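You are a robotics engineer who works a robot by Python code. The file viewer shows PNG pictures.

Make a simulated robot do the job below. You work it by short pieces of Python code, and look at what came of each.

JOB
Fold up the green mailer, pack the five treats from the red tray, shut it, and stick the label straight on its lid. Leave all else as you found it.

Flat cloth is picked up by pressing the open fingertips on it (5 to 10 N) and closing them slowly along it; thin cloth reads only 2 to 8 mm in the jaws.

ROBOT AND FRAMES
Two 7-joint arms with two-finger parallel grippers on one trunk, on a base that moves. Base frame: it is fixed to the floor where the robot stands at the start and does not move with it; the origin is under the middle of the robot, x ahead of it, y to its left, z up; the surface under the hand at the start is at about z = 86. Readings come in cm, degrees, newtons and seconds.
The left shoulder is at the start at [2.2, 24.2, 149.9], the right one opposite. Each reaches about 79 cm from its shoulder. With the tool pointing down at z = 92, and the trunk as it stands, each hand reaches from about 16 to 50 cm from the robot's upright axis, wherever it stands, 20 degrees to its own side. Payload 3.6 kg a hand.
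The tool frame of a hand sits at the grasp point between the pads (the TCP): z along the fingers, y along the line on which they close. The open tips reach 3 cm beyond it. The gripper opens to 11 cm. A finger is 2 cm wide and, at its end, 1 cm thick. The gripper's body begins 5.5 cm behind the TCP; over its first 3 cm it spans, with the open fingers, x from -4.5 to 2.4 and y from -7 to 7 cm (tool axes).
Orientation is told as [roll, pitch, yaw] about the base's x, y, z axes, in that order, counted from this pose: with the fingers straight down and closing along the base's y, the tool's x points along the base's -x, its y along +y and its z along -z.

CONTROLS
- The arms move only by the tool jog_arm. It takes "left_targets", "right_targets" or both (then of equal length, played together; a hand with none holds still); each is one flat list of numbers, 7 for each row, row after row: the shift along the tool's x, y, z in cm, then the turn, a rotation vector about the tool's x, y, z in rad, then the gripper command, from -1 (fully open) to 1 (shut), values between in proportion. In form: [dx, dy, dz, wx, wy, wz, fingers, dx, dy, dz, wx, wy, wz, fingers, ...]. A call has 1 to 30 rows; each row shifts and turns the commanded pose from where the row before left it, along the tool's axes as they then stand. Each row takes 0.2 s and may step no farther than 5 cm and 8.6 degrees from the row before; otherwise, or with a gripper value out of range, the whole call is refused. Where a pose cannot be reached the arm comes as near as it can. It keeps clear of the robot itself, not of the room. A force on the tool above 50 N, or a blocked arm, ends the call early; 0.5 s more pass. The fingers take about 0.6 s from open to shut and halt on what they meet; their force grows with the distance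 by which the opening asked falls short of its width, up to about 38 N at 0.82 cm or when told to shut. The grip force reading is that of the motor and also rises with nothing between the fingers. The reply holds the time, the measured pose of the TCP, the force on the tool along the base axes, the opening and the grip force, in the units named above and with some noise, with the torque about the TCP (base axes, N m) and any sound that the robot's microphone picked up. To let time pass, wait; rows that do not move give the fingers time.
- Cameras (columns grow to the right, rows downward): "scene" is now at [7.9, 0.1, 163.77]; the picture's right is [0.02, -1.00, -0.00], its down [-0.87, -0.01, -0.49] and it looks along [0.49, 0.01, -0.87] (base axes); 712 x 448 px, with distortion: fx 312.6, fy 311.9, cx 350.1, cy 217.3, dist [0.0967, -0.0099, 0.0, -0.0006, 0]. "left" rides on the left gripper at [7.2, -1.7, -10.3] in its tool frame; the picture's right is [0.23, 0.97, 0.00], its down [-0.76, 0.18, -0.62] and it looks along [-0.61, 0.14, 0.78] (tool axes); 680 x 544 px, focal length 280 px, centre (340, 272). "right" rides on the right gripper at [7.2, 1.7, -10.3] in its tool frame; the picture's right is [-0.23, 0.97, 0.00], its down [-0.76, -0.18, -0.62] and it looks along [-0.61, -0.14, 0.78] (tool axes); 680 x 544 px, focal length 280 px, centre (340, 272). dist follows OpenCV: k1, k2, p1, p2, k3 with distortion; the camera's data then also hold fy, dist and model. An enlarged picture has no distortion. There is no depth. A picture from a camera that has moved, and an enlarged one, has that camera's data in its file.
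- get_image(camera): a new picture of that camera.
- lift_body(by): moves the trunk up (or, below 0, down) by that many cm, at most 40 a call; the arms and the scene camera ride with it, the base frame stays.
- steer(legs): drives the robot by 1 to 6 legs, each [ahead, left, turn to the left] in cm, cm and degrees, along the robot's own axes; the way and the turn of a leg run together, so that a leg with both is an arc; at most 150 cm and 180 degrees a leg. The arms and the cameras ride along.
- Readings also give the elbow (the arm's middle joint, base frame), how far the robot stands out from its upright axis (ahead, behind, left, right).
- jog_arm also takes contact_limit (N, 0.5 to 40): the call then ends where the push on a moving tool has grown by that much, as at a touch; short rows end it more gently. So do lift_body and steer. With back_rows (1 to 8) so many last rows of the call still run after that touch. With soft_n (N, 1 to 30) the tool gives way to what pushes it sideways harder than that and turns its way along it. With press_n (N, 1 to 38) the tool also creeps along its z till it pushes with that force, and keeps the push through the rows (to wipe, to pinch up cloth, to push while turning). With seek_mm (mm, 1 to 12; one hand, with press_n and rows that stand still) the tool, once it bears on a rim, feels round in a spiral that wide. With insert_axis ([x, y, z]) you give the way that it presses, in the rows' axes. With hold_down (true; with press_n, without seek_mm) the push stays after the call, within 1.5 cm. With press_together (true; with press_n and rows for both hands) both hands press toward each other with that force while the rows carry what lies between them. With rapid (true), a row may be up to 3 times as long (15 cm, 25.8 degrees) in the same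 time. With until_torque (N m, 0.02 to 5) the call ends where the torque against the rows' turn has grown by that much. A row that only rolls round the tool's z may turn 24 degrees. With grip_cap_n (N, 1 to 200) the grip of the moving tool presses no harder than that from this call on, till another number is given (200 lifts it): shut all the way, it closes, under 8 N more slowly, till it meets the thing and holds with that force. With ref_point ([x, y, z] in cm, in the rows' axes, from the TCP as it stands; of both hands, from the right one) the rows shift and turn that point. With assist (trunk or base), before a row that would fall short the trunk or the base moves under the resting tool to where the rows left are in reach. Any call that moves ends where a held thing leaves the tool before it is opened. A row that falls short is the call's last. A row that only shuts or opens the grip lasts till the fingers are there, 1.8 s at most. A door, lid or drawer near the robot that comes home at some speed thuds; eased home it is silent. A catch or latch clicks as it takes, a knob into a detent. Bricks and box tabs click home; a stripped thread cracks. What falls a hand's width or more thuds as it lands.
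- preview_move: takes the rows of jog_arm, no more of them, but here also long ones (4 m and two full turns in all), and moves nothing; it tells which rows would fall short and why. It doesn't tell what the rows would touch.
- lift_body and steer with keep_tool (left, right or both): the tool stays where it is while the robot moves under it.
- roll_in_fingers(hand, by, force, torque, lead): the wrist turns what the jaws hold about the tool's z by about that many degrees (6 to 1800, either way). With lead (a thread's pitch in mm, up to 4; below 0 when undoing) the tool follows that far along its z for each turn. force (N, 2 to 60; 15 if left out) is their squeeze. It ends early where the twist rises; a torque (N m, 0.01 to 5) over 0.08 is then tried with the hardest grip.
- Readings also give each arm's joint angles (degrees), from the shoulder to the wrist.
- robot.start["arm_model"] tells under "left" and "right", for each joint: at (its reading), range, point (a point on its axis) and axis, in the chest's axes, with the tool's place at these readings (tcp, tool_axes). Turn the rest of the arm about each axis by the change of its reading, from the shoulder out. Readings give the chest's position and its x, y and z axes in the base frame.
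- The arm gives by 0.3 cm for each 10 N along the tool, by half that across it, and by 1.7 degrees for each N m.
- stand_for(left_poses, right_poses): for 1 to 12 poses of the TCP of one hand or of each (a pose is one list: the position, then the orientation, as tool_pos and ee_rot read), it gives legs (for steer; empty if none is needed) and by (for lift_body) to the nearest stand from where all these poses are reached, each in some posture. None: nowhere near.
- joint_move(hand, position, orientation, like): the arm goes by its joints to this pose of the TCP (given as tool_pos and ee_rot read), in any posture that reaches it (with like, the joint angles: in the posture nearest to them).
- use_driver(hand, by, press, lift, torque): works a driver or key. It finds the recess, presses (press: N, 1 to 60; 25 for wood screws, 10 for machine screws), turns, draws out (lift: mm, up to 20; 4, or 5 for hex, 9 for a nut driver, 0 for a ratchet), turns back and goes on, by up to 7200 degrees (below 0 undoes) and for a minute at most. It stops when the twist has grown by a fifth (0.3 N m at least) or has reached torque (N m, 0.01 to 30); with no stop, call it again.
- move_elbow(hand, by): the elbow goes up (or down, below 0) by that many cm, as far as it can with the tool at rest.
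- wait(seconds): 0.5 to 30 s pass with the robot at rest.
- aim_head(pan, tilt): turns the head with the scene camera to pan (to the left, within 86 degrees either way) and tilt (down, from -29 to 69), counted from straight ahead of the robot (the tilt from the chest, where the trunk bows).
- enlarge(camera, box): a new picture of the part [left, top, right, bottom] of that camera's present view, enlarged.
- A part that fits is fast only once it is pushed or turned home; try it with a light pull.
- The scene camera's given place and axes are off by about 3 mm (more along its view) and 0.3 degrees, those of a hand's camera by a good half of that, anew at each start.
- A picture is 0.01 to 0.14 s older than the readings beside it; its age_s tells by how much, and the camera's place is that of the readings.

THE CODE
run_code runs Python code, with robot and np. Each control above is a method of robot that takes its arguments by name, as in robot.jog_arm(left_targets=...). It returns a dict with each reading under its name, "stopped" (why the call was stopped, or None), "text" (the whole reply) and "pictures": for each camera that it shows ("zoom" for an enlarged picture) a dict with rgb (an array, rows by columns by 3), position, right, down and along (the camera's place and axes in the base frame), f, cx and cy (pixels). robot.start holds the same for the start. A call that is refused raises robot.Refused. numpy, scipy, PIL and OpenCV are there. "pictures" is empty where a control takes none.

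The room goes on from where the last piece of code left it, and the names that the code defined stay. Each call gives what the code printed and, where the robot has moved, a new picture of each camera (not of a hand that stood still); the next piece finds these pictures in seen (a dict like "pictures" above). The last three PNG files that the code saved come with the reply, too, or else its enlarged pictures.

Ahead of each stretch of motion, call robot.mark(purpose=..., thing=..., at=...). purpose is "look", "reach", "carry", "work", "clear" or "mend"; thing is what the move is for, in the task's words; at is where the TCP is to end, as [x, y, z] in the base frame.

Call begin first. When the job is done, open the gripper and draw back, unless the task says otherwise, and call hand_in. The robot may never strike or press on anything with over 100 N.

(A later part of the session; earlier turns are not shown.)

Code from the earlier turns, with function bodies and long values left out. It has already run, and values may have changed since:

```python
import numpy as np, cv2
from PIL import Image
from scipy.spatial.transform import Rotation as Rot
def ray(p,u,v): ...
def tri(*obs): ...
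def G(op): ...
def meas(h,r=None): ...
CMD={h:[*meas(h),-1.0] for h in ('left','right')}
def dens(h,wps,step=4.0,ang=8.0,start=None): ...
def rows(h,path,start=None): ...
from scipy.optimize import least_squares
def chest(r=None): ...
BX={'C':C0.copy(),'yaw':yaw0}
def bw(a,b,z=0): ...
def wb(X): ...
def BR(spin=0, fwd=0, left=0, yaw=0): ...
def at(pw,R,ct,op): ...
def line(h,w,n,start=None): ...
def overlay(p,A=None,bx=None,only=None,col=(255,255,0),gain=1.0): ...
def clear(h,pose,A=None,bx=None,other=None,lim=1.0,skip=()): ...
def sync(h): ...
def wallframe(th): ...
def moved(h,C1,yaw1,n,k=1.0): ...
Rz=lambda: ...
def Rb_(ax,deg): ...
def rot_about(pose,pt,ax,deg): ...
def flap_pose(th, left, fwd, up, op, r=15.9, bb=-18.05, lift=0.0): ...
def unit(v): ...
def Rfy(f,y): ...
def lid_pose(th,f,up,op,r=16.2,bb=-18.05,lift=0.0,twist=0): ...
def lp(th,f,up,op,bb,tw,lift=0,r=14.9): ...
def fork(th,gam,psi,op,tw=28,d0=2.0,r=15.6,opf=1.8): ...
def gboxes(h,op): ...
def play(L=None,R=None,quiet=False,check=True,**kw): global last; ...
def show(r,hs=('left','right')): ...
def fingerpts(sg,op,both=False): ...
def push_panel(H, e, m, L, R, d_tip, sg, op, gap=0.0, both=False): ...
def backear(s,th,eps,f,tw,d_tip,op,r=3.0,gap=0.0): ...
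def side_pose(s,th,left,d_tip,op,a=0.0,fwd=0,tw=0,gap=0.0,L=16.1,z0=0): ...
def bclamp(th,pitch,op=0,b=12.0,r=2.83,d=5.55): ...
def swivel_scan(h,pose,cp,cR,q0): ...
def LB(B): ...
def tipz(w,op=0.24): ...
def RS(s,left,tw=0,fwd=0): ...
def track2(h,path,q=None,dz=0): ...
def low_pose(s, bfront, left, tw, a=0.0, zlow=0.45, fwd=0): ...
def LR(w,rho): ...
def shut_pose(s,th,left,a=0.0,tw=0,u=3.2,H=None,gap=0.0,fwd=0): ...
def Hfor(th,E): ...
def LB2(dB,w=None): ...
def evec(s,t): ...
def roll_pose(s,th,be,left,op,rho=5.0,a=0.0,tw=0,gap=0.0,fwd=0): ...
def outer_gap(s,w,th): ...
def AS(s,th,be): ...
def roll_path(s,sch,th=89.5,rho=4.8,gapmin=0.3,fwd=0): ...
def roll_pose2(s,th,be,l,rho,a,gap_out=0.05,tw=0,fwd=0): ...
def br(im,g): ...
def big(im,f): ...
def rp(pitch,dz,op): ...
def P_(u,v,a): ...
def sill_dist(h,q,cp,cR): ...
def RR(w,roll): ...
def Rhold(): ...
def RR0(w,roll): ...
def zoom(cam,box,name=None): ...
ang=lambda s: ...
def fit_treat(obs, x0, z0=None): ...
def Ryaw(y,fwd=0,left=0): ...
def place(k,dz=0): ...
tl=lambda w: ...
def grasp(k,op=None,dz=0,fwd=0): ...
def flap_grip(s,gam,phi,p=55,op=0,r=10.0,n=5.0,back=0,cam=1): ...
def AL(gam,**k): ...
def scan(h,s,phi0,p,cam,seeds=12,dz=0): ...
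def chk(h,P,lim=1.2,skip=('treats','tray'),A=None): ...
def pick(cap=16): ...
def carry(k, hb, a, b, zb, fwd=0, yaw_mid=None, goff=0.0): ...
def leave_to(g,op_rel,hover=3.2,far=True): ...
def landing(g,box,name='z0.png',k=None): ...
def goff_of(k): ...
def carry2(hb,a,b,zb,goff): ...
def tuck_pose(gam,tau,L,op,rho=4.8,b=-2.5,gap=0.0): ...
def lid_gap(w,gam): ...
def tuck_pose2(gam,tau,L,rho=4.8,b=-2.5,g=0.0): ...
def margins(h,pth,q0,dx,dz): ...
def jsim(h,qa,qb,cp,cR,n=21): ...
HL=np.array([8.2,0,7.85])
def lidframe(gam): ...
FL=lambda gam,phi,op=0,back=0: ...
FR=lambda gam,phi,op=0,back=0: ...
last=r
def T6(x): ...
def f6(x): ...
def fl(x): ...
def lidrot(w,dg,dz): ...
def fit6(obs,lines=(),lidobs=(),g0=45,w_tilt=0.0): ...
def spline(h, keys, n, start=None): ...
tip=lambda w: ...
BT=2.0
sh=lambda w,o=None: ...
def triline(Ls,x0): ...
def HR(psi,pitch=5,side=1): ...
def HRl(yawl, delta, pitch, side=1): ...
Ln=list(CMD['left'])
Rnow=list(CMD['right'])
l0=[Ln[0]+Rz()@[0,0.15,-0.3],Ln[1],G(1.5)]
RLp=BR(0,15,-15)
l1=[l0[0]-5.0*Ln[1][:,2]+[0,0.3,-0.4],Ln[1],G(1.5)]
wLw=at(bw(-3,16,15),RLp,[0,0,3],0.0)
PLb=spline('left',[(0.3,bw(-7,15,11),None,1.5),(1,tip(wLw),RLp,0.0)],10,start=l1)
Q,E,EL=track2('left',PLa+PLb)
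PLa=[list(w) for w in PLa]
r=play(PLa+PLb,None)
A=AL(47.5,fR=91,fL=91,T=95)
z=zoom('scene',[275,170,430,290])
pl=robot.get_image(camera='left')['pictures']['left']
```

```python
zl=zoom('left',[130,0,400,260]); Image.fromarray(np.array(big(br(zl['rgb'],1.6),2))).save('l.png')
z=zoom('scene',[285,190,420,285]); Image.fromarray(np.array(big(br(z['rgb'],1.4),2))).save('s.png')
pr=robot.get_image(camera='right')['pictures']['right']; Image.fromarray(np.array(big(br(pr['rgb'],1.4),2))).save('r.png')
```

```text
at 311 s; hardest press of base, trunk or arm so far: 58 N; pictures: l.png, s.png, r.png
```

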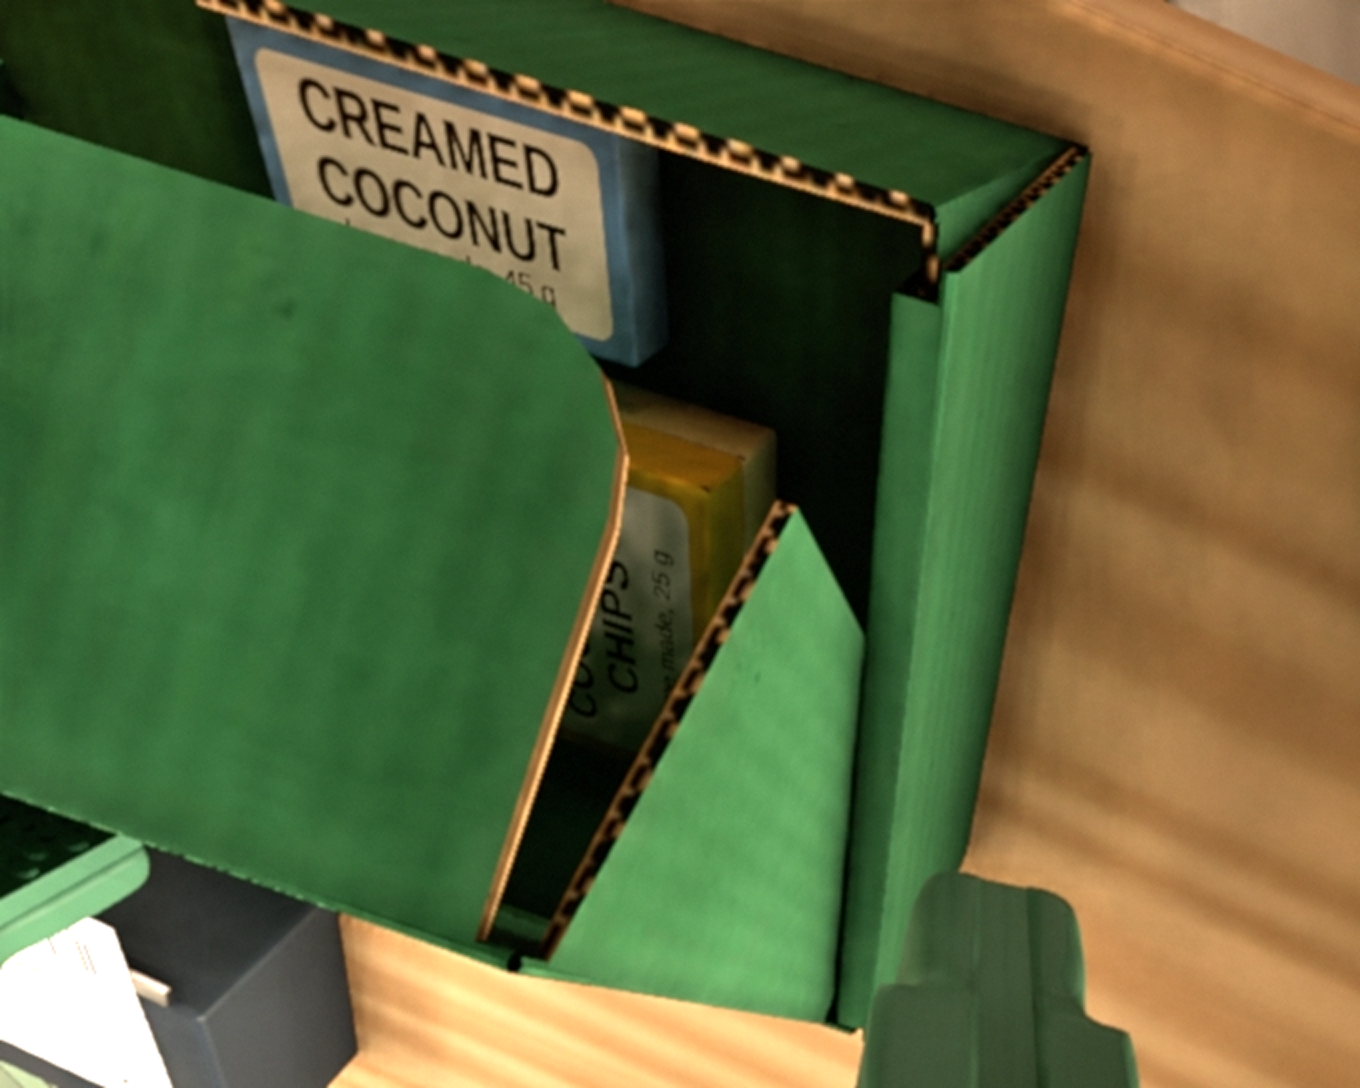

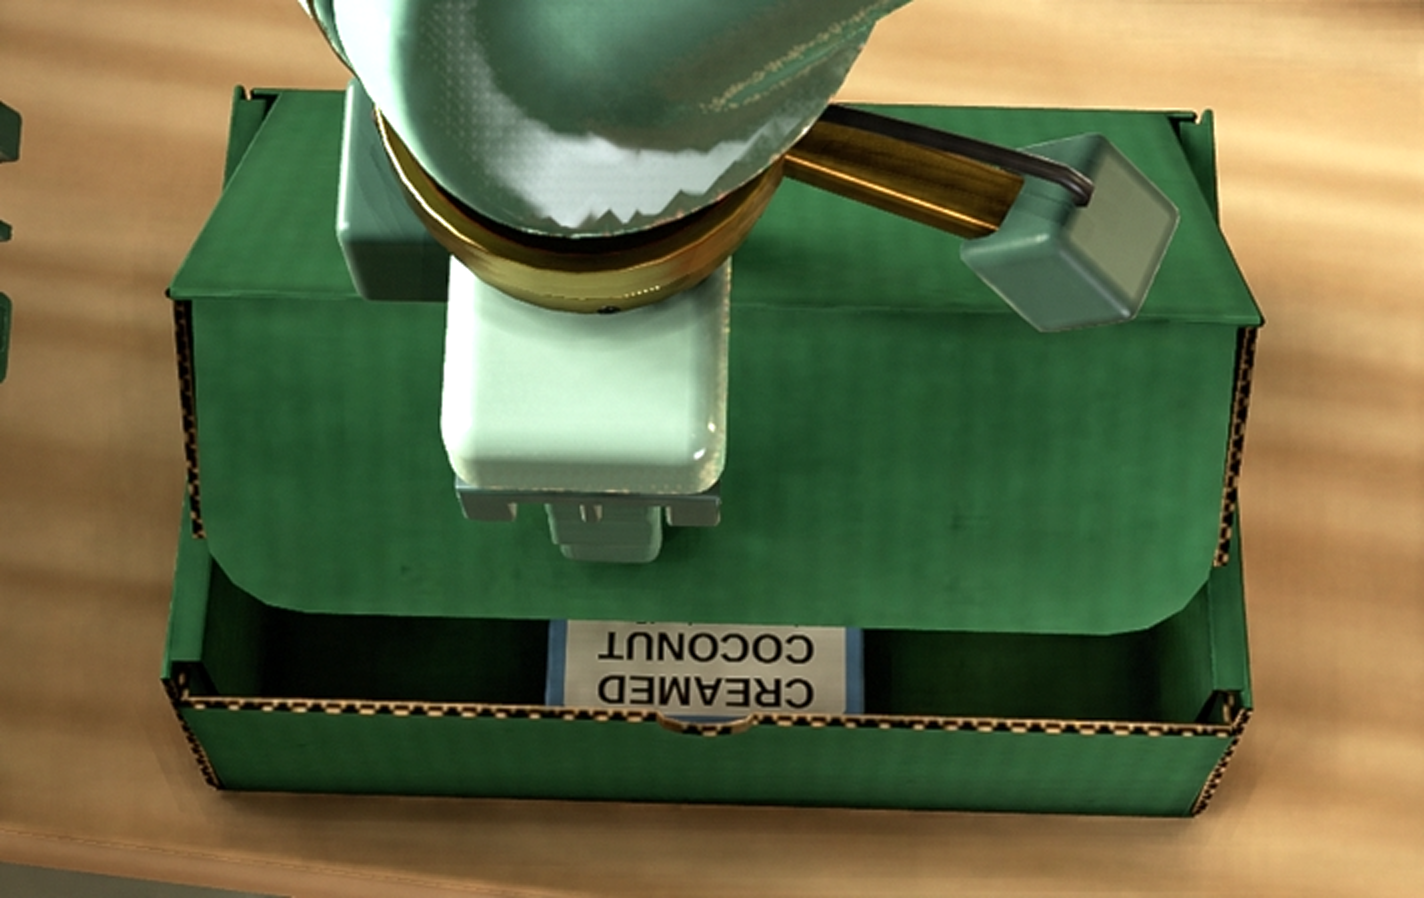

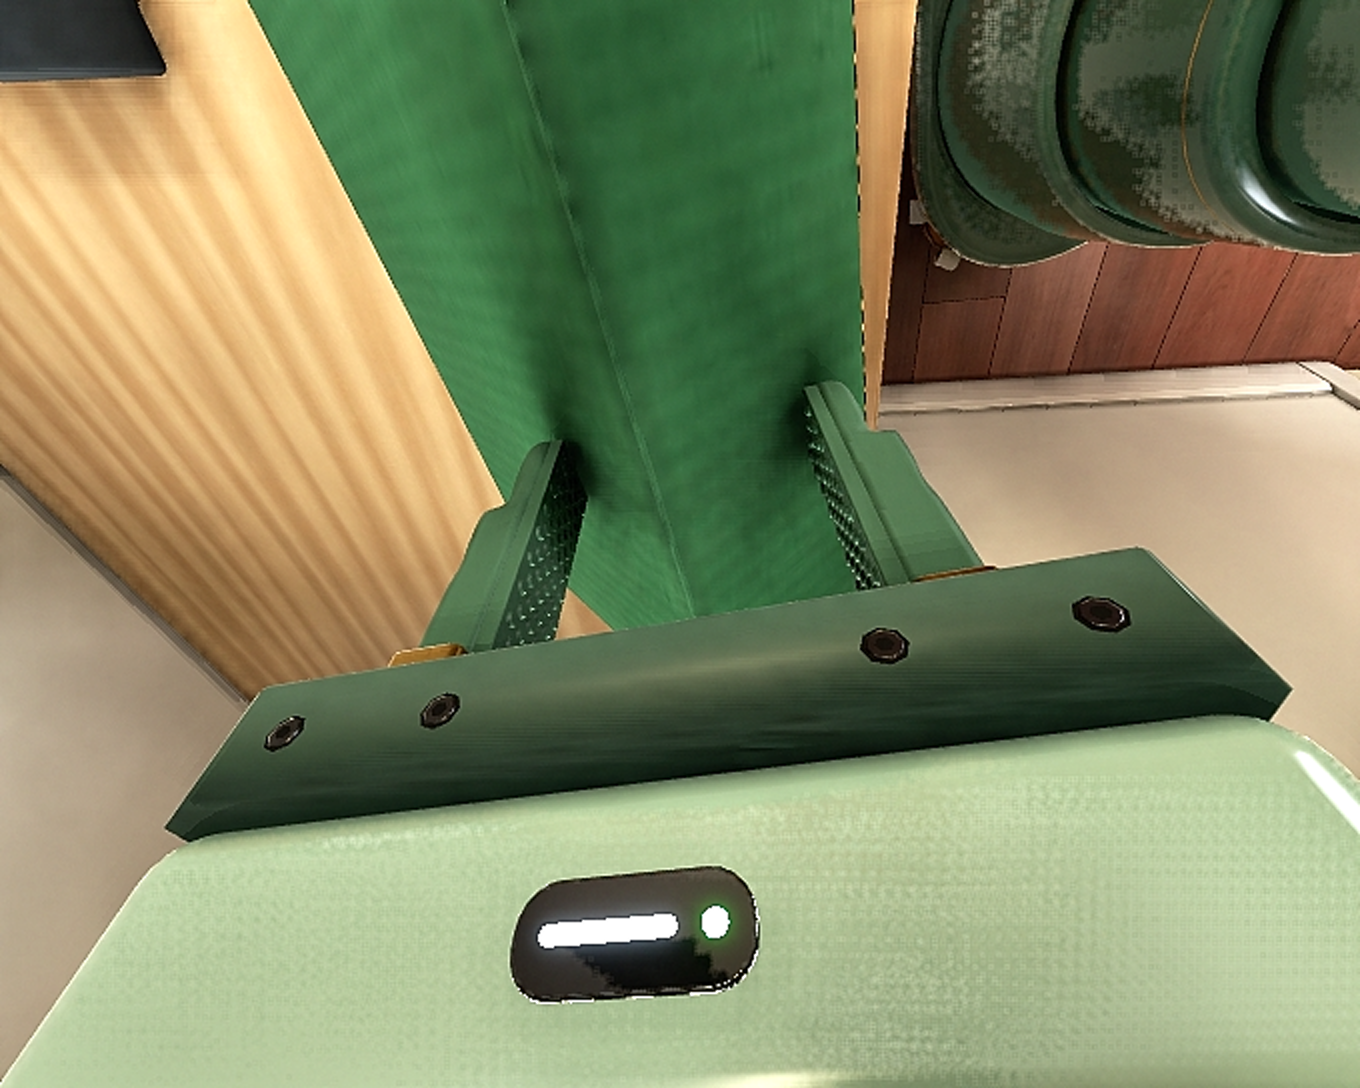

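```python
h2=lambda p,u,v,*a:(p,u/2,v/2,*a)
print('front top L',tri(h2(zl,930,215),h2(z,185,702)), 'front bot L',tri(h2(zl,1078,146),h2(z,218,789)))
for n,o in (('frontTopL',(h2(zl,930,215),h2(z,185,702))),('frontBotL',(h2(zl,1078,146),h2(z,218,789))),('lidcornerL',(h2(zl,513,964),h2(z,168,293))),('tuckcornerL',(h2(zl,478,267),h2(z,305,612))),('flapL',(h2(zl,787,504),h2(z,199,536))),('wallback',(h2(zl,858,1030),h2(z,240,87)))):
    X,e=tri(*o); print(n,wb(X).round(2),e)
obs=[h2(zl,930,215,(-8.33,11.95,7.5)),h2(z,185,702,(-8.33,11.95,7.5)),h2(zl,1078,146,(-8.03,12.05,0)),h2(z,218,789,(-8.03,12.05,0)),h2(z,1232,730,(-8.33,-11.95,7.5)),h2(z,1195,816,(-8.03,-12.05,0)),
 h2(z,240,87,(7.93,12.2,7.85)),h2(z,1208,110,(7.93,-12.2,7.85))]
lid=[h2(zl,513,964,(15.35,11.15,0)),h2(z,168,293,(15.35,11.15,0)),h2(z,1263,321,(15.35,-11.15,0))]
c,R,x=fit6(obs,[],lid,48,w_tilt=0.3)
print('tip',triline([h2(zl,0,117),h2(zl,470,265),h2(z,320,612),h2(z,1100,633)],[-7,12]))
print('crease',triline([h2(zl,0,790),h2(zl,480,950),h2(pr,510,20),h2(pr,680,570),h2(z,200,298),h2(z,1220,323)],[-3,18]))
```

```text
front top L (array([31.54,  2.84, 94.47]), [0.06, 0.06]) front bot L (array([31.95,  3.07, 87.52]), [0.12, 0.12])
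frontTopL [-8.33 11.84  8.25] [0.06, 0.06]
frontBotL [-7.92 12.07  1.3 ] [0.12, 0.12]
lidcornerL [-3.45 11.21 18.42] [0.07, 0.07]
tuckcornerL [-8.16  8.57 13.33] [0.04, 0.04]
flapL [-5.77 11.34 11.56] [0.01, 0.01]
wallback [ 7.69 12.14  8.46] [0.26, 0.26]
c [39.89 -9.08 86.74] box-frame shift [0.23 0.06 0.52] rot [ 0.08 -0.2   0.32] gam 49.6
[0.2  0.12 0.31 0.19 0.17 0.11 0.11 0.1  0.06 0.11 0.07] []
(8, 12, 0) [ 8.16 12.11  0.57]
(8, -12, 0) [  8.3  -11.89   0.54]
(-8, 12, 0) [-7.84 12.02  0.51]
(-8, -12, 0) [ -7.7  -11.98   0.48]
(8.2, 0, 7.85) [8.4 0.1 8.4]
tip (array([-10.1,  18.1]), array([-0.  ,  0.01,  0.03, -0.03]))
crease (array([-3.39, 18.35]), array([-0.07,  0.07, -0.01,  0.  ,  0.05, -0.05]))
at 311 s; hardest press of base, trunk or arm so far: 58 N; pictures: none, as the robot has not moved
```

```python
BX['C']=np.array([39.87,-9.08,86.22]); BX['yaw']+=0.32; print(BX)
p,Rm=meas('right'); wm=[p,Rm,G(last['right_opening'])]; print(last['right_opening'],last['right_grip_force'],CMD['right'][0].round(2),p)
def tuck_tau(w,gam,dz=0):
    H,rh,nh=lidframe(gam); K=H+15.35*rh+[0,0,dz]
    Q=np.array([wb(q) for q in fingerpts(1,(1-w[2])*5.5)@w[1].T+w[0]])-K
    r_,n_=Q@rh,Q@nh; d=np.hypot(r_,n_); k=(d<7.1)&(d>1)
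    t=np.degrees(np.arctan2(n_,r_)+np.arcsin(0.12/d))[k]; i=t.argmax(); return round(float(t[i]),1),round(float(d[k][i]),1)
for g in (47,48,49,50,51): print(g,(HL+15.35*lidframe(g)[1]).round(2),tuck_tau(wm,g),tuck_tau(wm,g,0.3),np.round(lid_gap(wm,g),2))
for t in (100,106,112):
    w=tuck_pose2(55,t,35,b=BT); print(t,(1-w[2])*5.5,tuck_tau(w,55))
for rho in (4.0,4.4,4.8):
    w=tuck_pose2(55,108,35,rho=rho,b=BT); print(rho,(1-w[2])*5.5,tuck_tau(w,55))
```

```text
{'C': array([39.87, -9.08, 86.22]), 'yaw': np.float64(-0.6725085142757092)}
6.14 2.3 [ 35.99  -7.08 104.38] [ 35.9   -7.13 104.24]
47 [-3.03  0.   18.32] (91.4, 5.1) (93.5, 5.4) [-0.4  10.99]
48 [-3.21  0.   18.12] (90.4, 4.9) (92.7, 5.1) [-0.19 10.98]
49 [-3.38  0.   17.92] (89.4, 4.6) (91.8, 4.8) [1.000e-02 1.096e+01]
50 [-3.56  0.   17.72] (88.4, 4.3) (90.9, 4.6) [ 0.21 10.95]
51 [-3.73  0.   17.51] (87.2, 4.1) (89.9, 4.3) [ 0.41 10.93]
100 5.942626927097383 (100.0, 4.8)
106 5.819594367660711 (106.0, 4.8)
112 5.634406121926494 (112.0, 4.8)
4.0 4.8358642722352645 (108.0, 4.0)
4.4 5.300274523262921 (108.0, 4.4)
4.8 5.764684774290564 (108.0, 4.8)
at 311 s; hardest press of base, trunk or arm so far: 58 N; pictures: none, as the robot has not moved
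```

```python
def vpose(gam,L,op,rb=11.5,b=BT,gap=0.0):
    H,rh,nh=lidframe(gam); l=np.radians(L); z=-(rh*np.cos(l)-nh*np.sin(l))*1.0
    z=-(rh*np.cos(l)-nh*np.sin(l)); x=np.array([0,-1.,0]); Rb=np.c_[x,np.cross(z,x),z]
    ref=np.array([0,-op/2,3.]); Q=(fingerpts(-1,op)-ref)@Rb.T
    d=-0.12-gap-(Q@nh).max()
    return at(bw(*(H+rb*rh+d*nh+[0,b,0])),Rz()@Rb,ref,op)
H,rh,nh=lidframe(49.3); q=wb(wm[0]+wm[1]@[0,-6.14/2,3])-H; print('back corner r,n',q@rh,q@nh)
spec=[(50.3,37,5.7),(51.8,34,5.7),(53.5,32,5.3),(55.5,30.5,5.3),(58,30,5.3),(60.5,30,5.3)]
P=[vpose(g,L,op,q@rh) for g,L,op in spec]; RB=float(q@rh)
for w,s_ in zip(P,spec): print(s_,w[0].round(2),tuck_tau(w,s_[0]),np.round(lid_gap(w,s_[0]),2))
Pn=[vpose(g,30,5.3,RB) for g in (64,68,71)]
for w,g in zip(Pn,(64,68,71)): print(g,clear('right',w,A=AL(g,T=106),other=CMD['left'],lim=2,skip=('treats','tray','T','Lid')))
print(robot.preview_move(right_targets=rows('right',P+Pn))['text'])
```

```text
back corner r,n 11.604770730354414 -0.19026376527860936
(50.3, 37, 5.7) [ 35.78  -7.03 103.84] (95.6, 4.4) [-0. 11.]
(51.8, 34, 5.7) [ 35.42  -7.03 103.33] (98.4, 4.6) [-0.   11.05]
(53.5, 32, 5.3) [ 35.27  -7.03 102.89] (103.6, 4.5) [-0.   11.07]
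(55.5, 30.5, 5.3) [ 34.93  -7.02 102.34] (104.9, 4.6) [-0.  11.1]
(58, 30, 5.3) [ 34.57  -7.02 101.73] (105.3, 4.6) [ 0.  11.1]
(60.5, 30, 5.3) [ 34.25  -7.01 101.13] (105.3, 4.6) [-0.  11.1]
64 []
68 [('f+', 'F', 1.4)]
71 [('f+', 'F', 0.8), ('u+', 'F', 1.9)]
every row is in reach
at 311 s; hardest press of base, trunk or arm so far: 58 N; pictures: scene
```

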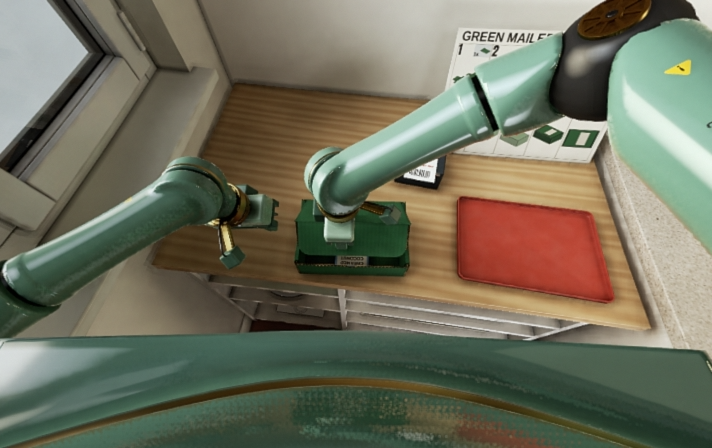

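```python
robot.mark(purpose='work',thing='green mailer lid',at=P[-1][0].round(1).tolist())
r=play(None,P,contact_limit=14)
A=AL(60.5,fR=91,fL=91,T=105)
z=zoom('scene',[285,190,420,285])
Image.fromarray(np.vstack([np.array(br(z['rgb'],1.4)),overlay(z,A,gain=1.4)])).save('s.png')
zl=zoom('left',[100,0,400,260]); Image.fromarray(np.hstack([np.array(br(zl['rgb'],1.4)),overlay(zl,A,gain=1.4,only=['Lid','T','F','fL','L1'])])).save('l.png')
```

```text
t 312.5 stopped: None
  right [34.08, -6.99, 100.95] [-30.3, 0.3, 89.1] F [-1.1, 0.0, 2.8] T [-0.01, 0.1, 0.0] op 5.28 gf 0.0 elb [31.42, -29.09, 134.29]
  > hardest press of base, trunk or arm so far: 58 N
  > stops so far: 2, the hardest at 51 N
at 313 s; hardest press of base, trunk or arm so far: 58 N; pictures: scene, right, s.png, l.png
```

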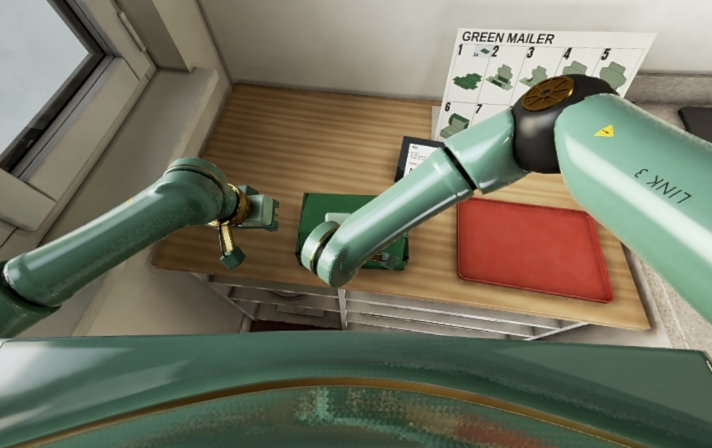

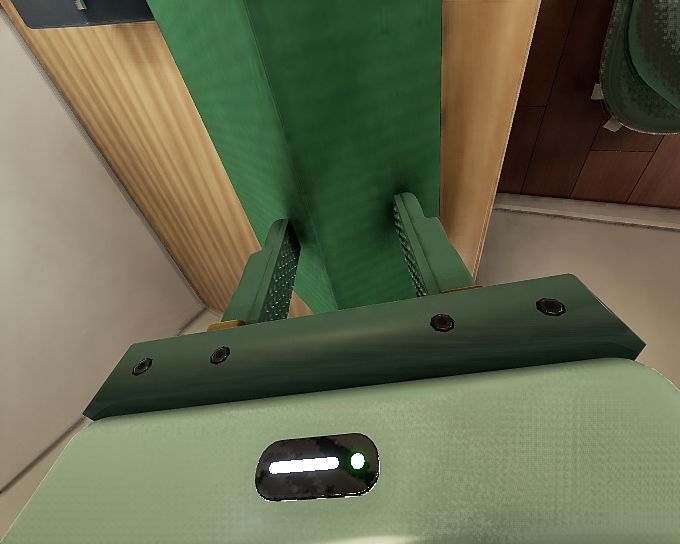

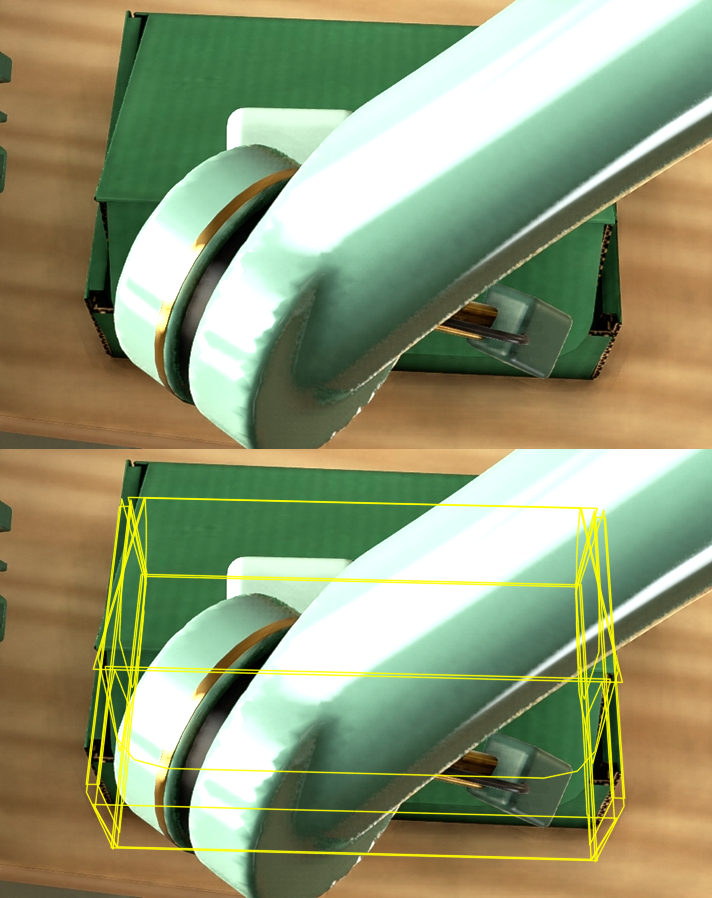

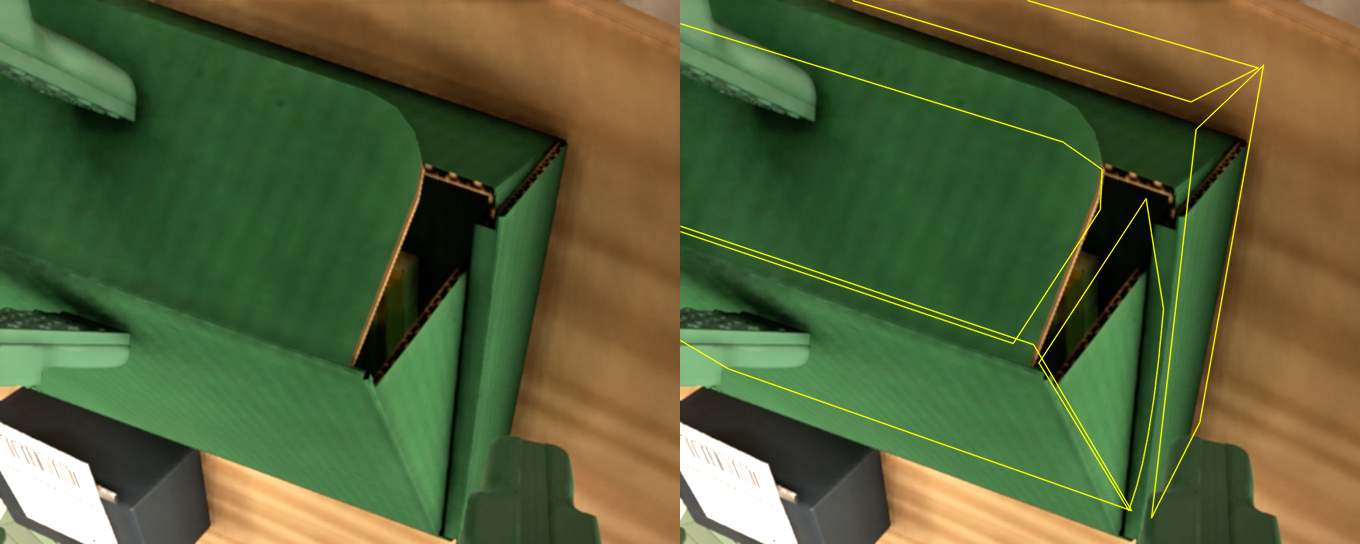

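```python
z=zoom('scene',[285,180,420,280]); Image.fromarray(np.array(big(br(z['rgb'],1.5),2))).save('s.png')
Image.fromarray(np.array(big(br(zl['rgb'],1.8),2))).save('l.png')
pr=robot.get_image(camera='right')['pictures']['right']; Image.fromarray(np.array(big(br(pr['rgb'],1.8),2))).save('r.png')
```

```text
at 313 s; hardest press of base, trunk or arm so far: 58 N; pictures: s.png, l.png, r.png
```

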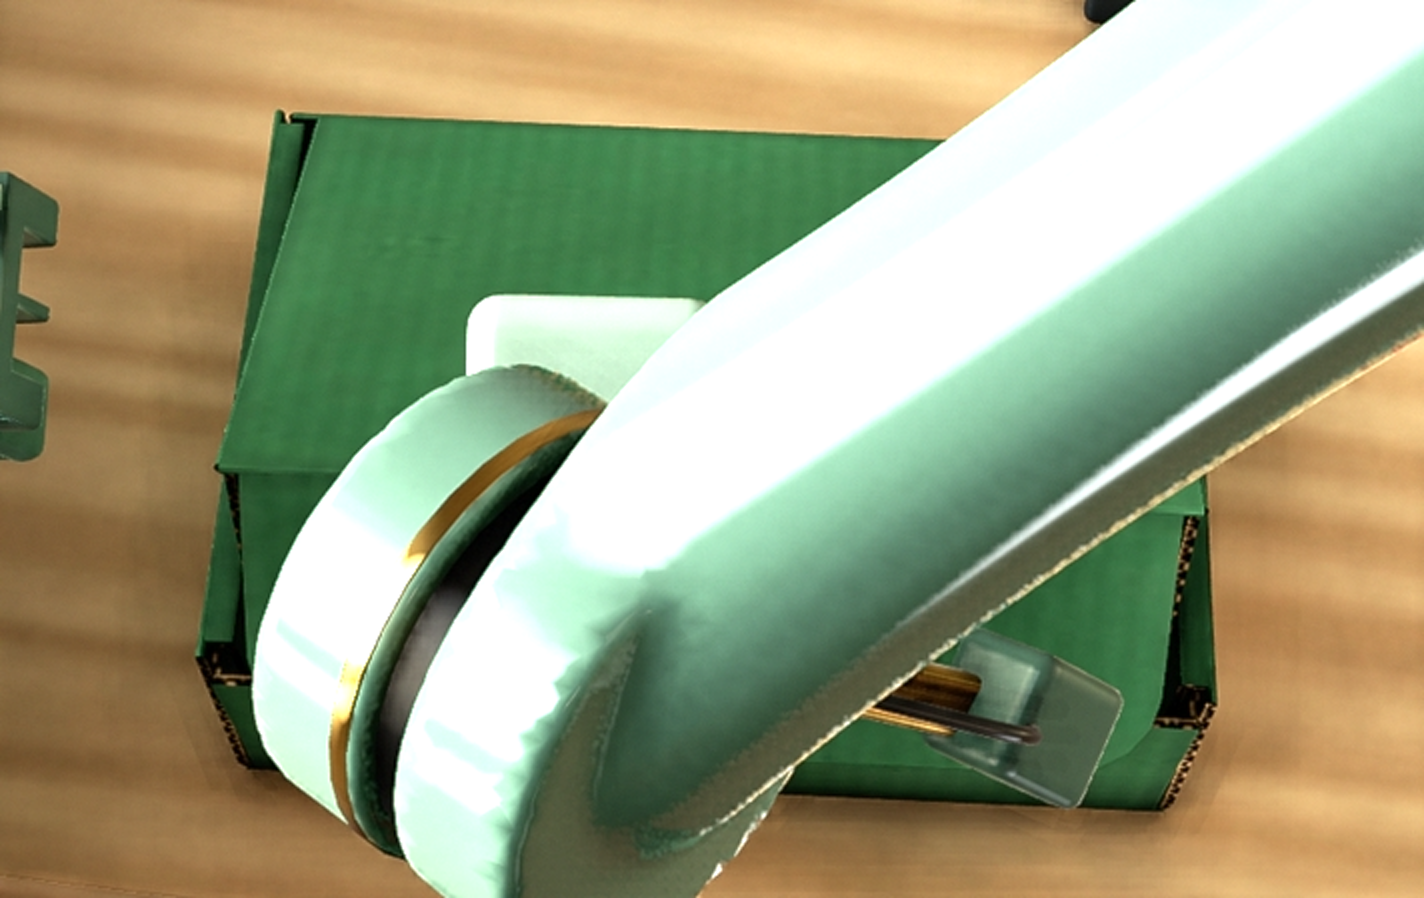

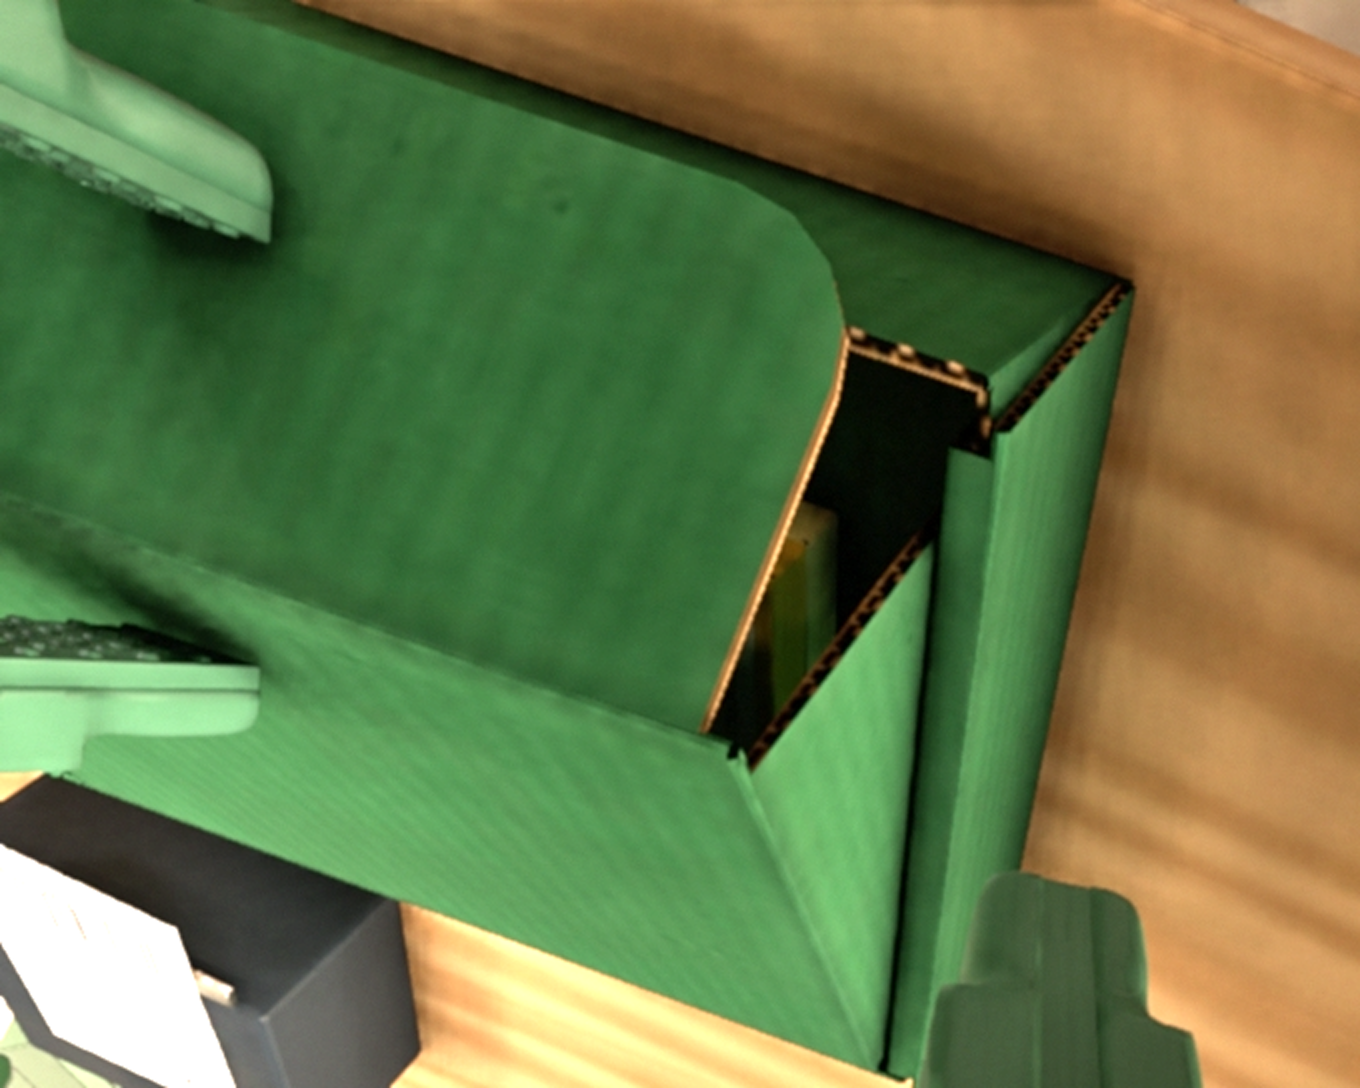

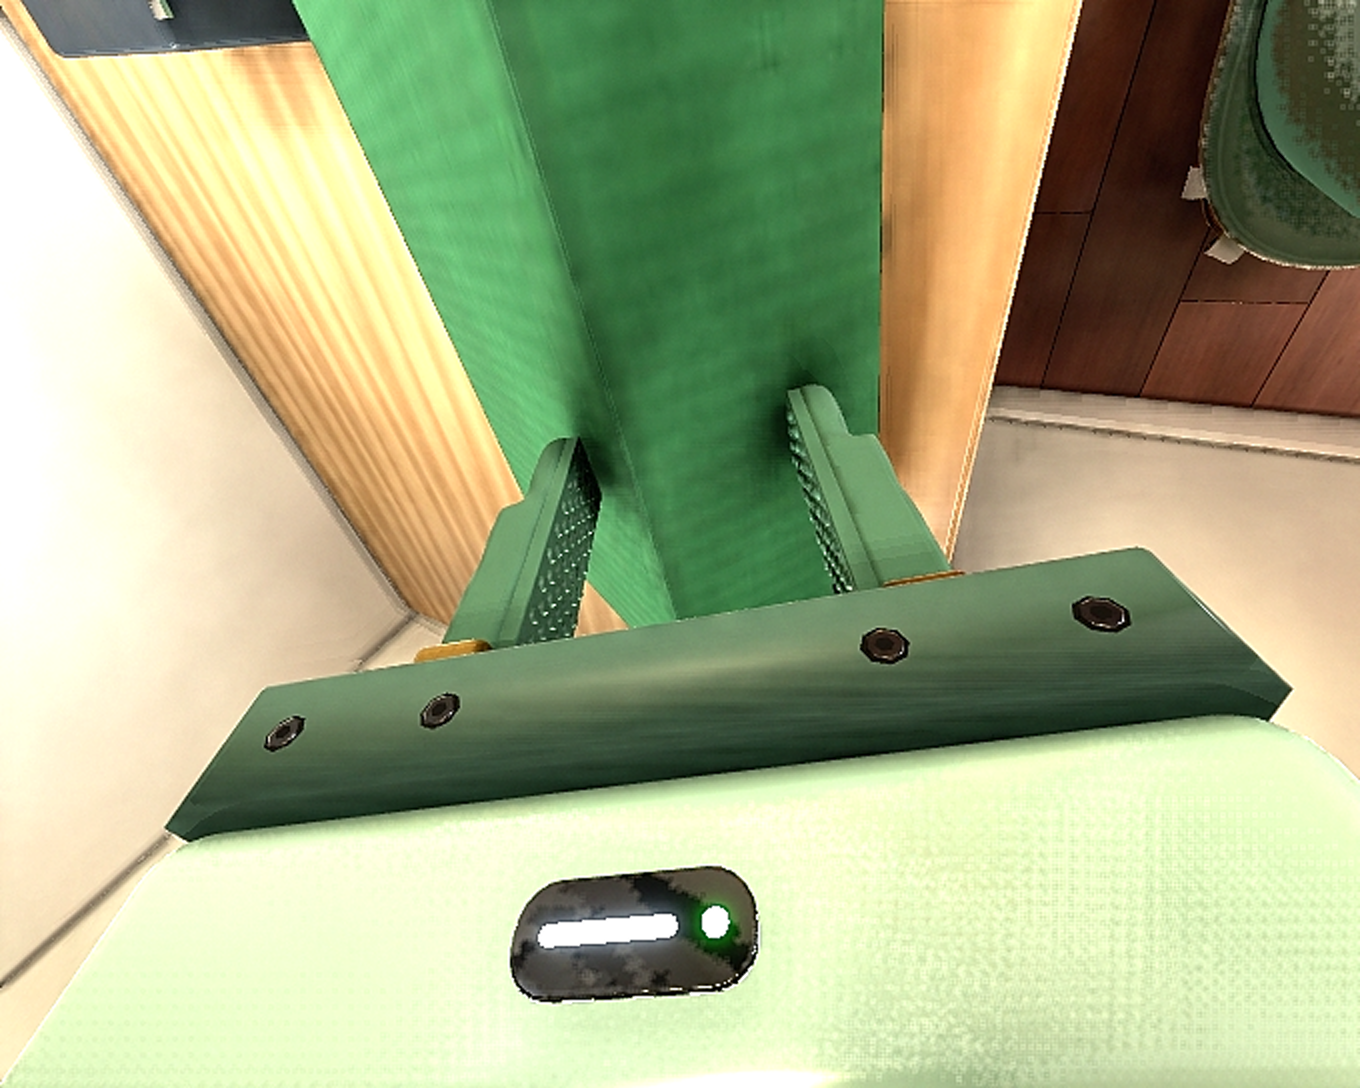

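```python
def fit7(obs,lidobs=(),tuckobs=(),tucklines=(),g0=60,t0=75,w_tilt=0.3,TL=7.05):
    def T(x): return BX['C']+x[:3], Rz()@Rot.from_rotvec(np.radians(x[3:6])).as_matrix()
    def f(x):
        c,R=T(x); e=[]; H,rh,nh=lidframe(x[6]); t=np.radians(x[7]); et=rh*np.cos(t)+nh*np.sin(t); m=-rh*np.sin(t)+nh*np.cos(t)
        allo=list(obs)+[(p,u,v,H+r_*rh+np.array([0,b_,0])-n_*nh) for p,u,v,(r_,b_,n_) in lidobs]+[(p,u,v,H+15.35*rh+r_*et+np.array([0,b_,0])-0.12*m) for p,u,v,(r_,b_) in tuckobs]
        for p,u,v,X in allo:
            o,d=ray(p,u,v); w=c+R@np.array(X)-o; e+=list(w-d*(w@d))
        for p,u,v,r_ in tucklines:
            o,d=ray(p,u,v); n=np.cross(d,R[:,1]); n/=np.linalg.norm(n); e.append((c+R@(H+15.35*rh+r_*et-0.12*m)-o)@n)
        return np.r_[e,1e-3*(x[6]-g0),1e-3*(x[7]-t0),w_tilt*x[2:5]]
    s=least_squares(f,np.r_[np.zeros(6),g0,t0]); n=3*(len(obs)+len(lidobs)+len(tuckobs))
    c,R=T(s.x); print('c',c.round(2),'shift',wb(c).round(2),'rot',s.x[3:6].round(2),'gam,tau',s.x[6:].round(1))
    print(np.linalg.norm(s.fun[:n].reshape(-1,3),axis=1).round(2),s.fun[n:n+len(tucklines)].round(2))
    return c,R,s.x
obs=[h2(zl,983,385,(-8.33,11.95,7.5)),h2(z,215,681,(-8.33,11.95,7.5)),h2(zl,1122,280,(-8.03,12.05,0)),h2(z,248,768,(-8.03,12.05,0)),h2(z,1200,724,(-8.33,-11.95,7.5)),h2(z,1165,809,(-8.03,-12.05,0)),h2(z,279,110,(7.93,12.2,7.85)),h2(zl,908,1080,(7.93,12.2,7.85))]
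lid=[h2(zl,733,750,(15.35,11.15,0)),h2(z,216,467,(15.35,11.15,0)),h2(z,1205,513,(15.35,-11.15,0))]
for wt in (0.3,0.01):
    c,R,x=fit7(obs,lid,[h2(zl,737,181,(7.1,8.6)),h2(zl,845,328,(5.0,10.65))],[h2(zl,210,0,7.1),h2(pr,883,20,7.1),h2(pr,879,400,7.1),h2(pr,492,20,0),h2(pr,665,570,0),h2(z,850,762,7.1)],w_tilt=wt)
```

```text
c [41.64 -9.24 86.68] shift [ 1.77 -0.14  0.46] rot [ 0.06 -0.12 -1.12] gam,tau [66.8 76.6]
[0.15 0.11 0.29 0.27 0.14 0.16 0.14 0.46 0.14 0.24 0.12 0.26 0.39] [-0.15  0.1   0.08  0.12  0.16 -0.16]
c [41.64 -9.24 86.73] shift [ 1.77 -0.14  0.51] rot [-0.   -0.32 -1.13] gam,tau [66.7 76.8]
[0.15 0.09 0.28 0.27 0.13 0.15 0.13 0.48 0.13 0.23 0.13 0.26 0.39] [-0.14  0.1   0.08  0.12  0.16 -0.16]
at 313 s; hardest press of base, trunk or arm so far: 58 N; pictures: none, as the robot has not moved
```

```python
BX['C']=np.array([41.62,-9.24,86.22]); BX['yaw']+=-1.12
p,Rm=meas('right'); wm=[p,Rm,G(last['right_opening'])]
for g in (63,64,65,66,67): print(g,tuck_tau(wm,g),np.round(lid_gap(wm,g),2))
A=AL(60,fR=91,fL=91,T=90)
for spin,fwd,left in ((-90,0,-15),(-90,8,-15),(-90,8,-25),(-90,0,-25),(-70,8,-20)):
    Rl=BR(spin,fwd,left); wB=at(bw(9.6+0.06*fwd,BT,4.8),Rl,[0,0,3],0)
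    P=dens('left',[at(bw(10.8,6,14),Rl,[0,0,3],0),wB]); Q,E,EL=track2('left',P)
    print(spin,fwd,left,E.max().round(1),Q[-1].round(0),EL[:,1].max().round(0),clear('left',wB,A=A,other=CMD['right'],lim=3,skip=('treats','tray','eBL','eBR')))
```

```text
63 (82.7, 4.9) [-0.57 12.71]
64 (81.2, 4.7) [-0.34 12.7 ]
65 (79.7, 4.4) [-0.11 12.69]
66 (78.0, 4.1) [ 0.12 12.67]
67 (76.1, 3.9) [ 0.36 12.65]
-90 0 -15 0.7 [ 55. -12. -57.  11.  79. -67. -58.] 33.0 [('f+', 'B', 1.4), ('f-', 'B', 0.4), ('u+', 'B', 1.4), ('u-', 'B', -0.1), ('f+', 'Lid', 1.4), ('f-', 'Lid', 0.5), ('u+', 'Lid', 1.4), ('u-', 'Lid', -0.1), ('body', 'Lid', 2.1)]
-90 8 -15 0.0 [ 49.  -3. -61.  32.  71. -65. -47.] 33.0 [('f+', 'B', 1.5), ('f-', 'B', 0.6), ('u+', 'B', 1.5), ('u-', 'B', -0.0), ('f+', 'Lid', 1.5), ('f-', 'Lid', 0.7), ('u+', 'Lid', 1.5), ('u-', 'Lid', -0.0), ('body', 'Lid', 1.1)]
-90 8 -25 0.0 [ 47.  -0. -55.  32.  80. -61. -61.] 33.0 [('f+', 'B', 1.5), ('f-', 'B', 0.6), ('u+', 'B', 1.5), ('u-', 'B', -0.0), ('f+', 'Lid', 1.5), ('f-', 'Lid', 0.7), ('u+', 'Lid', 1.5), ('u-', 'Lid', -0.0), ('body', 'Lid', 0.4)]
-90 0 -25 0.6 [ 54.  -8. -51.  11.  86. -66. -69.] 33.0 [('f+', 'B', 1.4), ('f-', 'B', 0.4), ('u+', 'B', 1.4), ('u-', 'B', -0.1), ('f+', 'Lid', 1.4), ('f-', 'Lid', 0.5), ('u+', 'Lid', 1.4), ('u-', 'Lid', -0.1), ('body', 'Lid', 1.3)]
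-70 8 -20 0.0 [ 47.  -1. -56.  33.  73. -63. -33.] 33.0 [('f+', 'B', 1.3), ('f-', 'B', 0.4), ('u+', 'B', 1.1), ('u-', 'B', -0.1), ('f+', 'Lid', 1.6), ('f-', 'Lid', 0.8), ('u+', 'Lid', 1.1), ('u-', 'Lid', -0.1), ('body', 'Lid', 1.0), ('cam', 'Lid', 2.1), ('cam', 'fL', 2.1)]
at 313 s; hardest press of base, trunk or arm so far: 58 N; pictures: none, as the robot has not moved
```

```python
A57=AL(57,fR=91,fL=91,T=90); Anow=AL(66,fR=91,fL=91,T=78)
for fwd,zt,at_ in ((6,5.0,10.15),(8,5.2,10.2),(7,4.8,10.2),(10,6.4,9.8),(6,6.4,9.65)):
    Rl=BR(-90,fwd,-14); wB=at(bw(at_,3,zt),Rl,[0,0,3],0)
    P=dens('left',[at(bw(10.8,6,14),Rl,[0,0,3],0),wB]); Q,E,EL=track2('left',P)
    print(fwd,zt,E.max().round(1),Q[-1].round(0),clear('left',wB,A=A57,other=CMD['right'],lim=2,skip=('treats','tray','eBL','eBR')))
Rl=BR(-90,7,-14); wB=at(bw(10.25,3,5.0),Rl,[0,0,3],0)
PB=spline('left',[(0.35,bw(4,16,15),None,0),(0.62,bw(10.5,9.5,13),None,0),(0.8,bw(11.3,4.5,9.5),Rl,0),(0.92,bw(11.0,3.1,5.8),None,0),(1,tip(wB),Rl,0)],16)
for i,w in enumerate(PB): print(i,wb(tip(w)).round(1),clear('left',w,A=Anow,other=CMD['right'],lim=2.5,skip=('treats','tray','eBL','eBR')))
Q,E,EL=track2('left',PB); print(Q[::3].round(0),E.max().round(2),EL[::3].round(0))
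print(robot.preview_move(left_targets=rows('left',PB))['text'])
```

```text
6 5.0 0.0 [ 50.  -4. -60.  29.  73. -67. -48.] [('f+', 'B', 1.7), ('f-', 'B', 0.7), ('u+', 'B', 1.7), ('u-', 'B', 0.2), ('f+', 'Lid', 1.7), ('f-', 'Lid', 0.7), ('u+', 'Lid', 1.7), ('u-', 'Lid', 0.2), ('body', 'Lid', 1.4)]
8 5.2 0.0 [ 49.  -1. -61.  36.  71. -67. -45.] [('f+', 'B', 1.6), ('f-', 'B', 0.7), ('u+', 'B', 1.6), ('u-', 'B', 0.1), ('f+', 'Lid', 1.7), ('f-', 'Lid', 0.7), ('u+', 'Lid', 1.7), ('u-', 'Lid', 0.2), ('body', 'Lid', 1.3)]
7 4.8 0.0 [ 50.  -3. -61.  31.  72. -66. -48.] [('f+', 'B', 1.7), ('f-', 'B', 0.7), ('u+', 'B', 1.6), ('u-', 'B', 0.1), ('f+', 'Lid', 1.7), ('f-', 'Lid', 0.8), ('u+', 'Lid', 1.7), ('u-', 'Lid', 0.2), ('body', 'Lid', 1.1)]
10 6.4 0.0 [ 47.   3. -63.  47.  68. -69. -38.] [('f+', 'B', 1.4), ('f-', 'B', 0.4), ('u+', 'B', 1.5), ('u-', 'B', 0.7), ('f+', 'Lid', 1.4), ('f-', 'Lid', 0.4), ('u+', 'Lid', 1.5), ('u-', 'Lid', 0.4), ('body', 'Lid', 1.7)]
6 6.4 0.0 [ 49.   1. -61.  40.  72. -72. -41.] [('f+', 'B', 1.3), ('f-', 'B', 0.3), ('u+', 'B', 1.5), ('u-', 'B', 0.8), ('f+', 'Lid', 1.3), ('f-', 'Lid', 0.3), ('u+', 'Lid', 1.5), ('u-', 'Lid', 0.5)]
max step 2.56 max ang 7.0
0 [-3.5 16.  15. ] []
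1 [-1.8 16.1 15. ] []
2 [-0.1 16.1 15. ] []
3 [ 1.5 16.1 15. ] []
4 [ 3.1 16.  15. ] []
5 [ 4.7 15.9 15. ] []
6 [ 6.5 14.9 14.7] []
7 [ 8.3 13.2 14.2] []
8 [ 9.7 11.2 13.6] []
9 [10.5  9.4 12.9] []
10 [10.9  7.5 12. ] []
11 [11.2  5.6 10.7] []
12 [11.3  4.3  9.2] [('f-', 'B', 2.4), ('f-', 'Lid', 2.4)]
13 [11.2  3.4  7. ] [('f-', 'B', 1.9), ('u-', 'B', 1.8), ('f-', 'Lid', 1.9), ('u-', 'Lid', 1.8)]
14 [10.9  3.1  5.6] [('f+', 'B', 2.4), ('f-', 'B', 1.4), ('u+', 'B', 2.4), ('u-', 'B', 0.9), ('f+', 'Lid', 2.4), ('f-', 'Lid', 1.4), ('u+', 'Lid', 2.4), ('u-', 'Lid', 0.9)]
15 [10.2  3.   5. ] [('f+', 'B', 1.7), ('f-', 'B', 0.8), ('u+', 'B', 1.7), ('u-', 'B', 0.2), ('f+', 'Lid', 1.8), ('f-', 'Lid', 0.8), ('u+', 'Lid', 1.7), ('u-', 'Lid', 0.2), ('body', 'Lid', 2.2)]
[[ 23.  40. -48. 112.  69. -88.  66.]
 [ 32.  36. -50.  99.  75. -87.  39.]
 [ 40.  29. -52.  84.  79. -88.  12.]
 [ 47.  16. -55.  64.  77. -84. -14.]
 [ 50.   3. -59.  44.  74. -76. -39.]
 [ 49.  -3. -60.  32.  71. -67. -47.]] 0.0 [[ 13.  34. 121.]
 [ 17.  32. 122.]
 [ 21.  28. 123.]
 [ 25.  21. 124.]
 [ 27.  14. 125.]
 [ 26.  11. 125.]]
every row is in reach
at 313 s; hardest press of base, trunk or arm so far: 58 N; pictures: scene
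```

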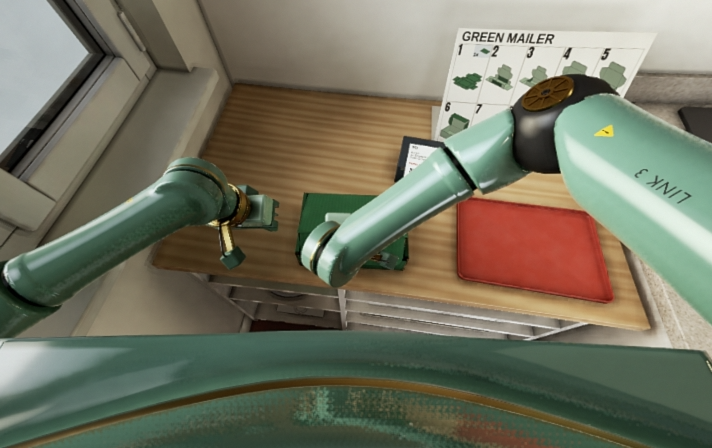

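```python
robot.mark(purpose='mend',thing='back wall of the green mailer, to keep it from sliding',at=wB[0].round(1).tolist())
r=play(PB,None)
print(r['left_joint angles'],r['right_force'],r['right_tool_pos'],r['chest position'])
zl=zoom('left',[0,0,680,330]); Image.fromarray(np.vstack([np.array(br(zl['rgb'],1.4)),overlay(zl,Anow,gain=1.4,only=['Lid','T','F','fL','L1','B'])])).save('l.png')
```

```text
t 316.1 stopped: None
  left [51.64, -5.68, 94.25] [7.4, -13.7, -93.3] F [0.4, 0.8, 0.9] T [0.01, 0.0, -0.02] op 0.0 gf 28.8 elb [26.57, 12.02, 124.05]
  > hardest press of base, trunk or arm so far: 58 N
  > stops so far: 2, the hardest at 51 N
[49.0, -1.6, -60.3, 34.6, 70.5, -67.8, -44.7] [-2.1, 0.0, 1.3] [34.13, -6.98, 100.97] [0.06, -9.04, 143.94]
at 316 s; hardest press of base, trunk or arm so far: 58 N; pictures: scene, left, l.png
```

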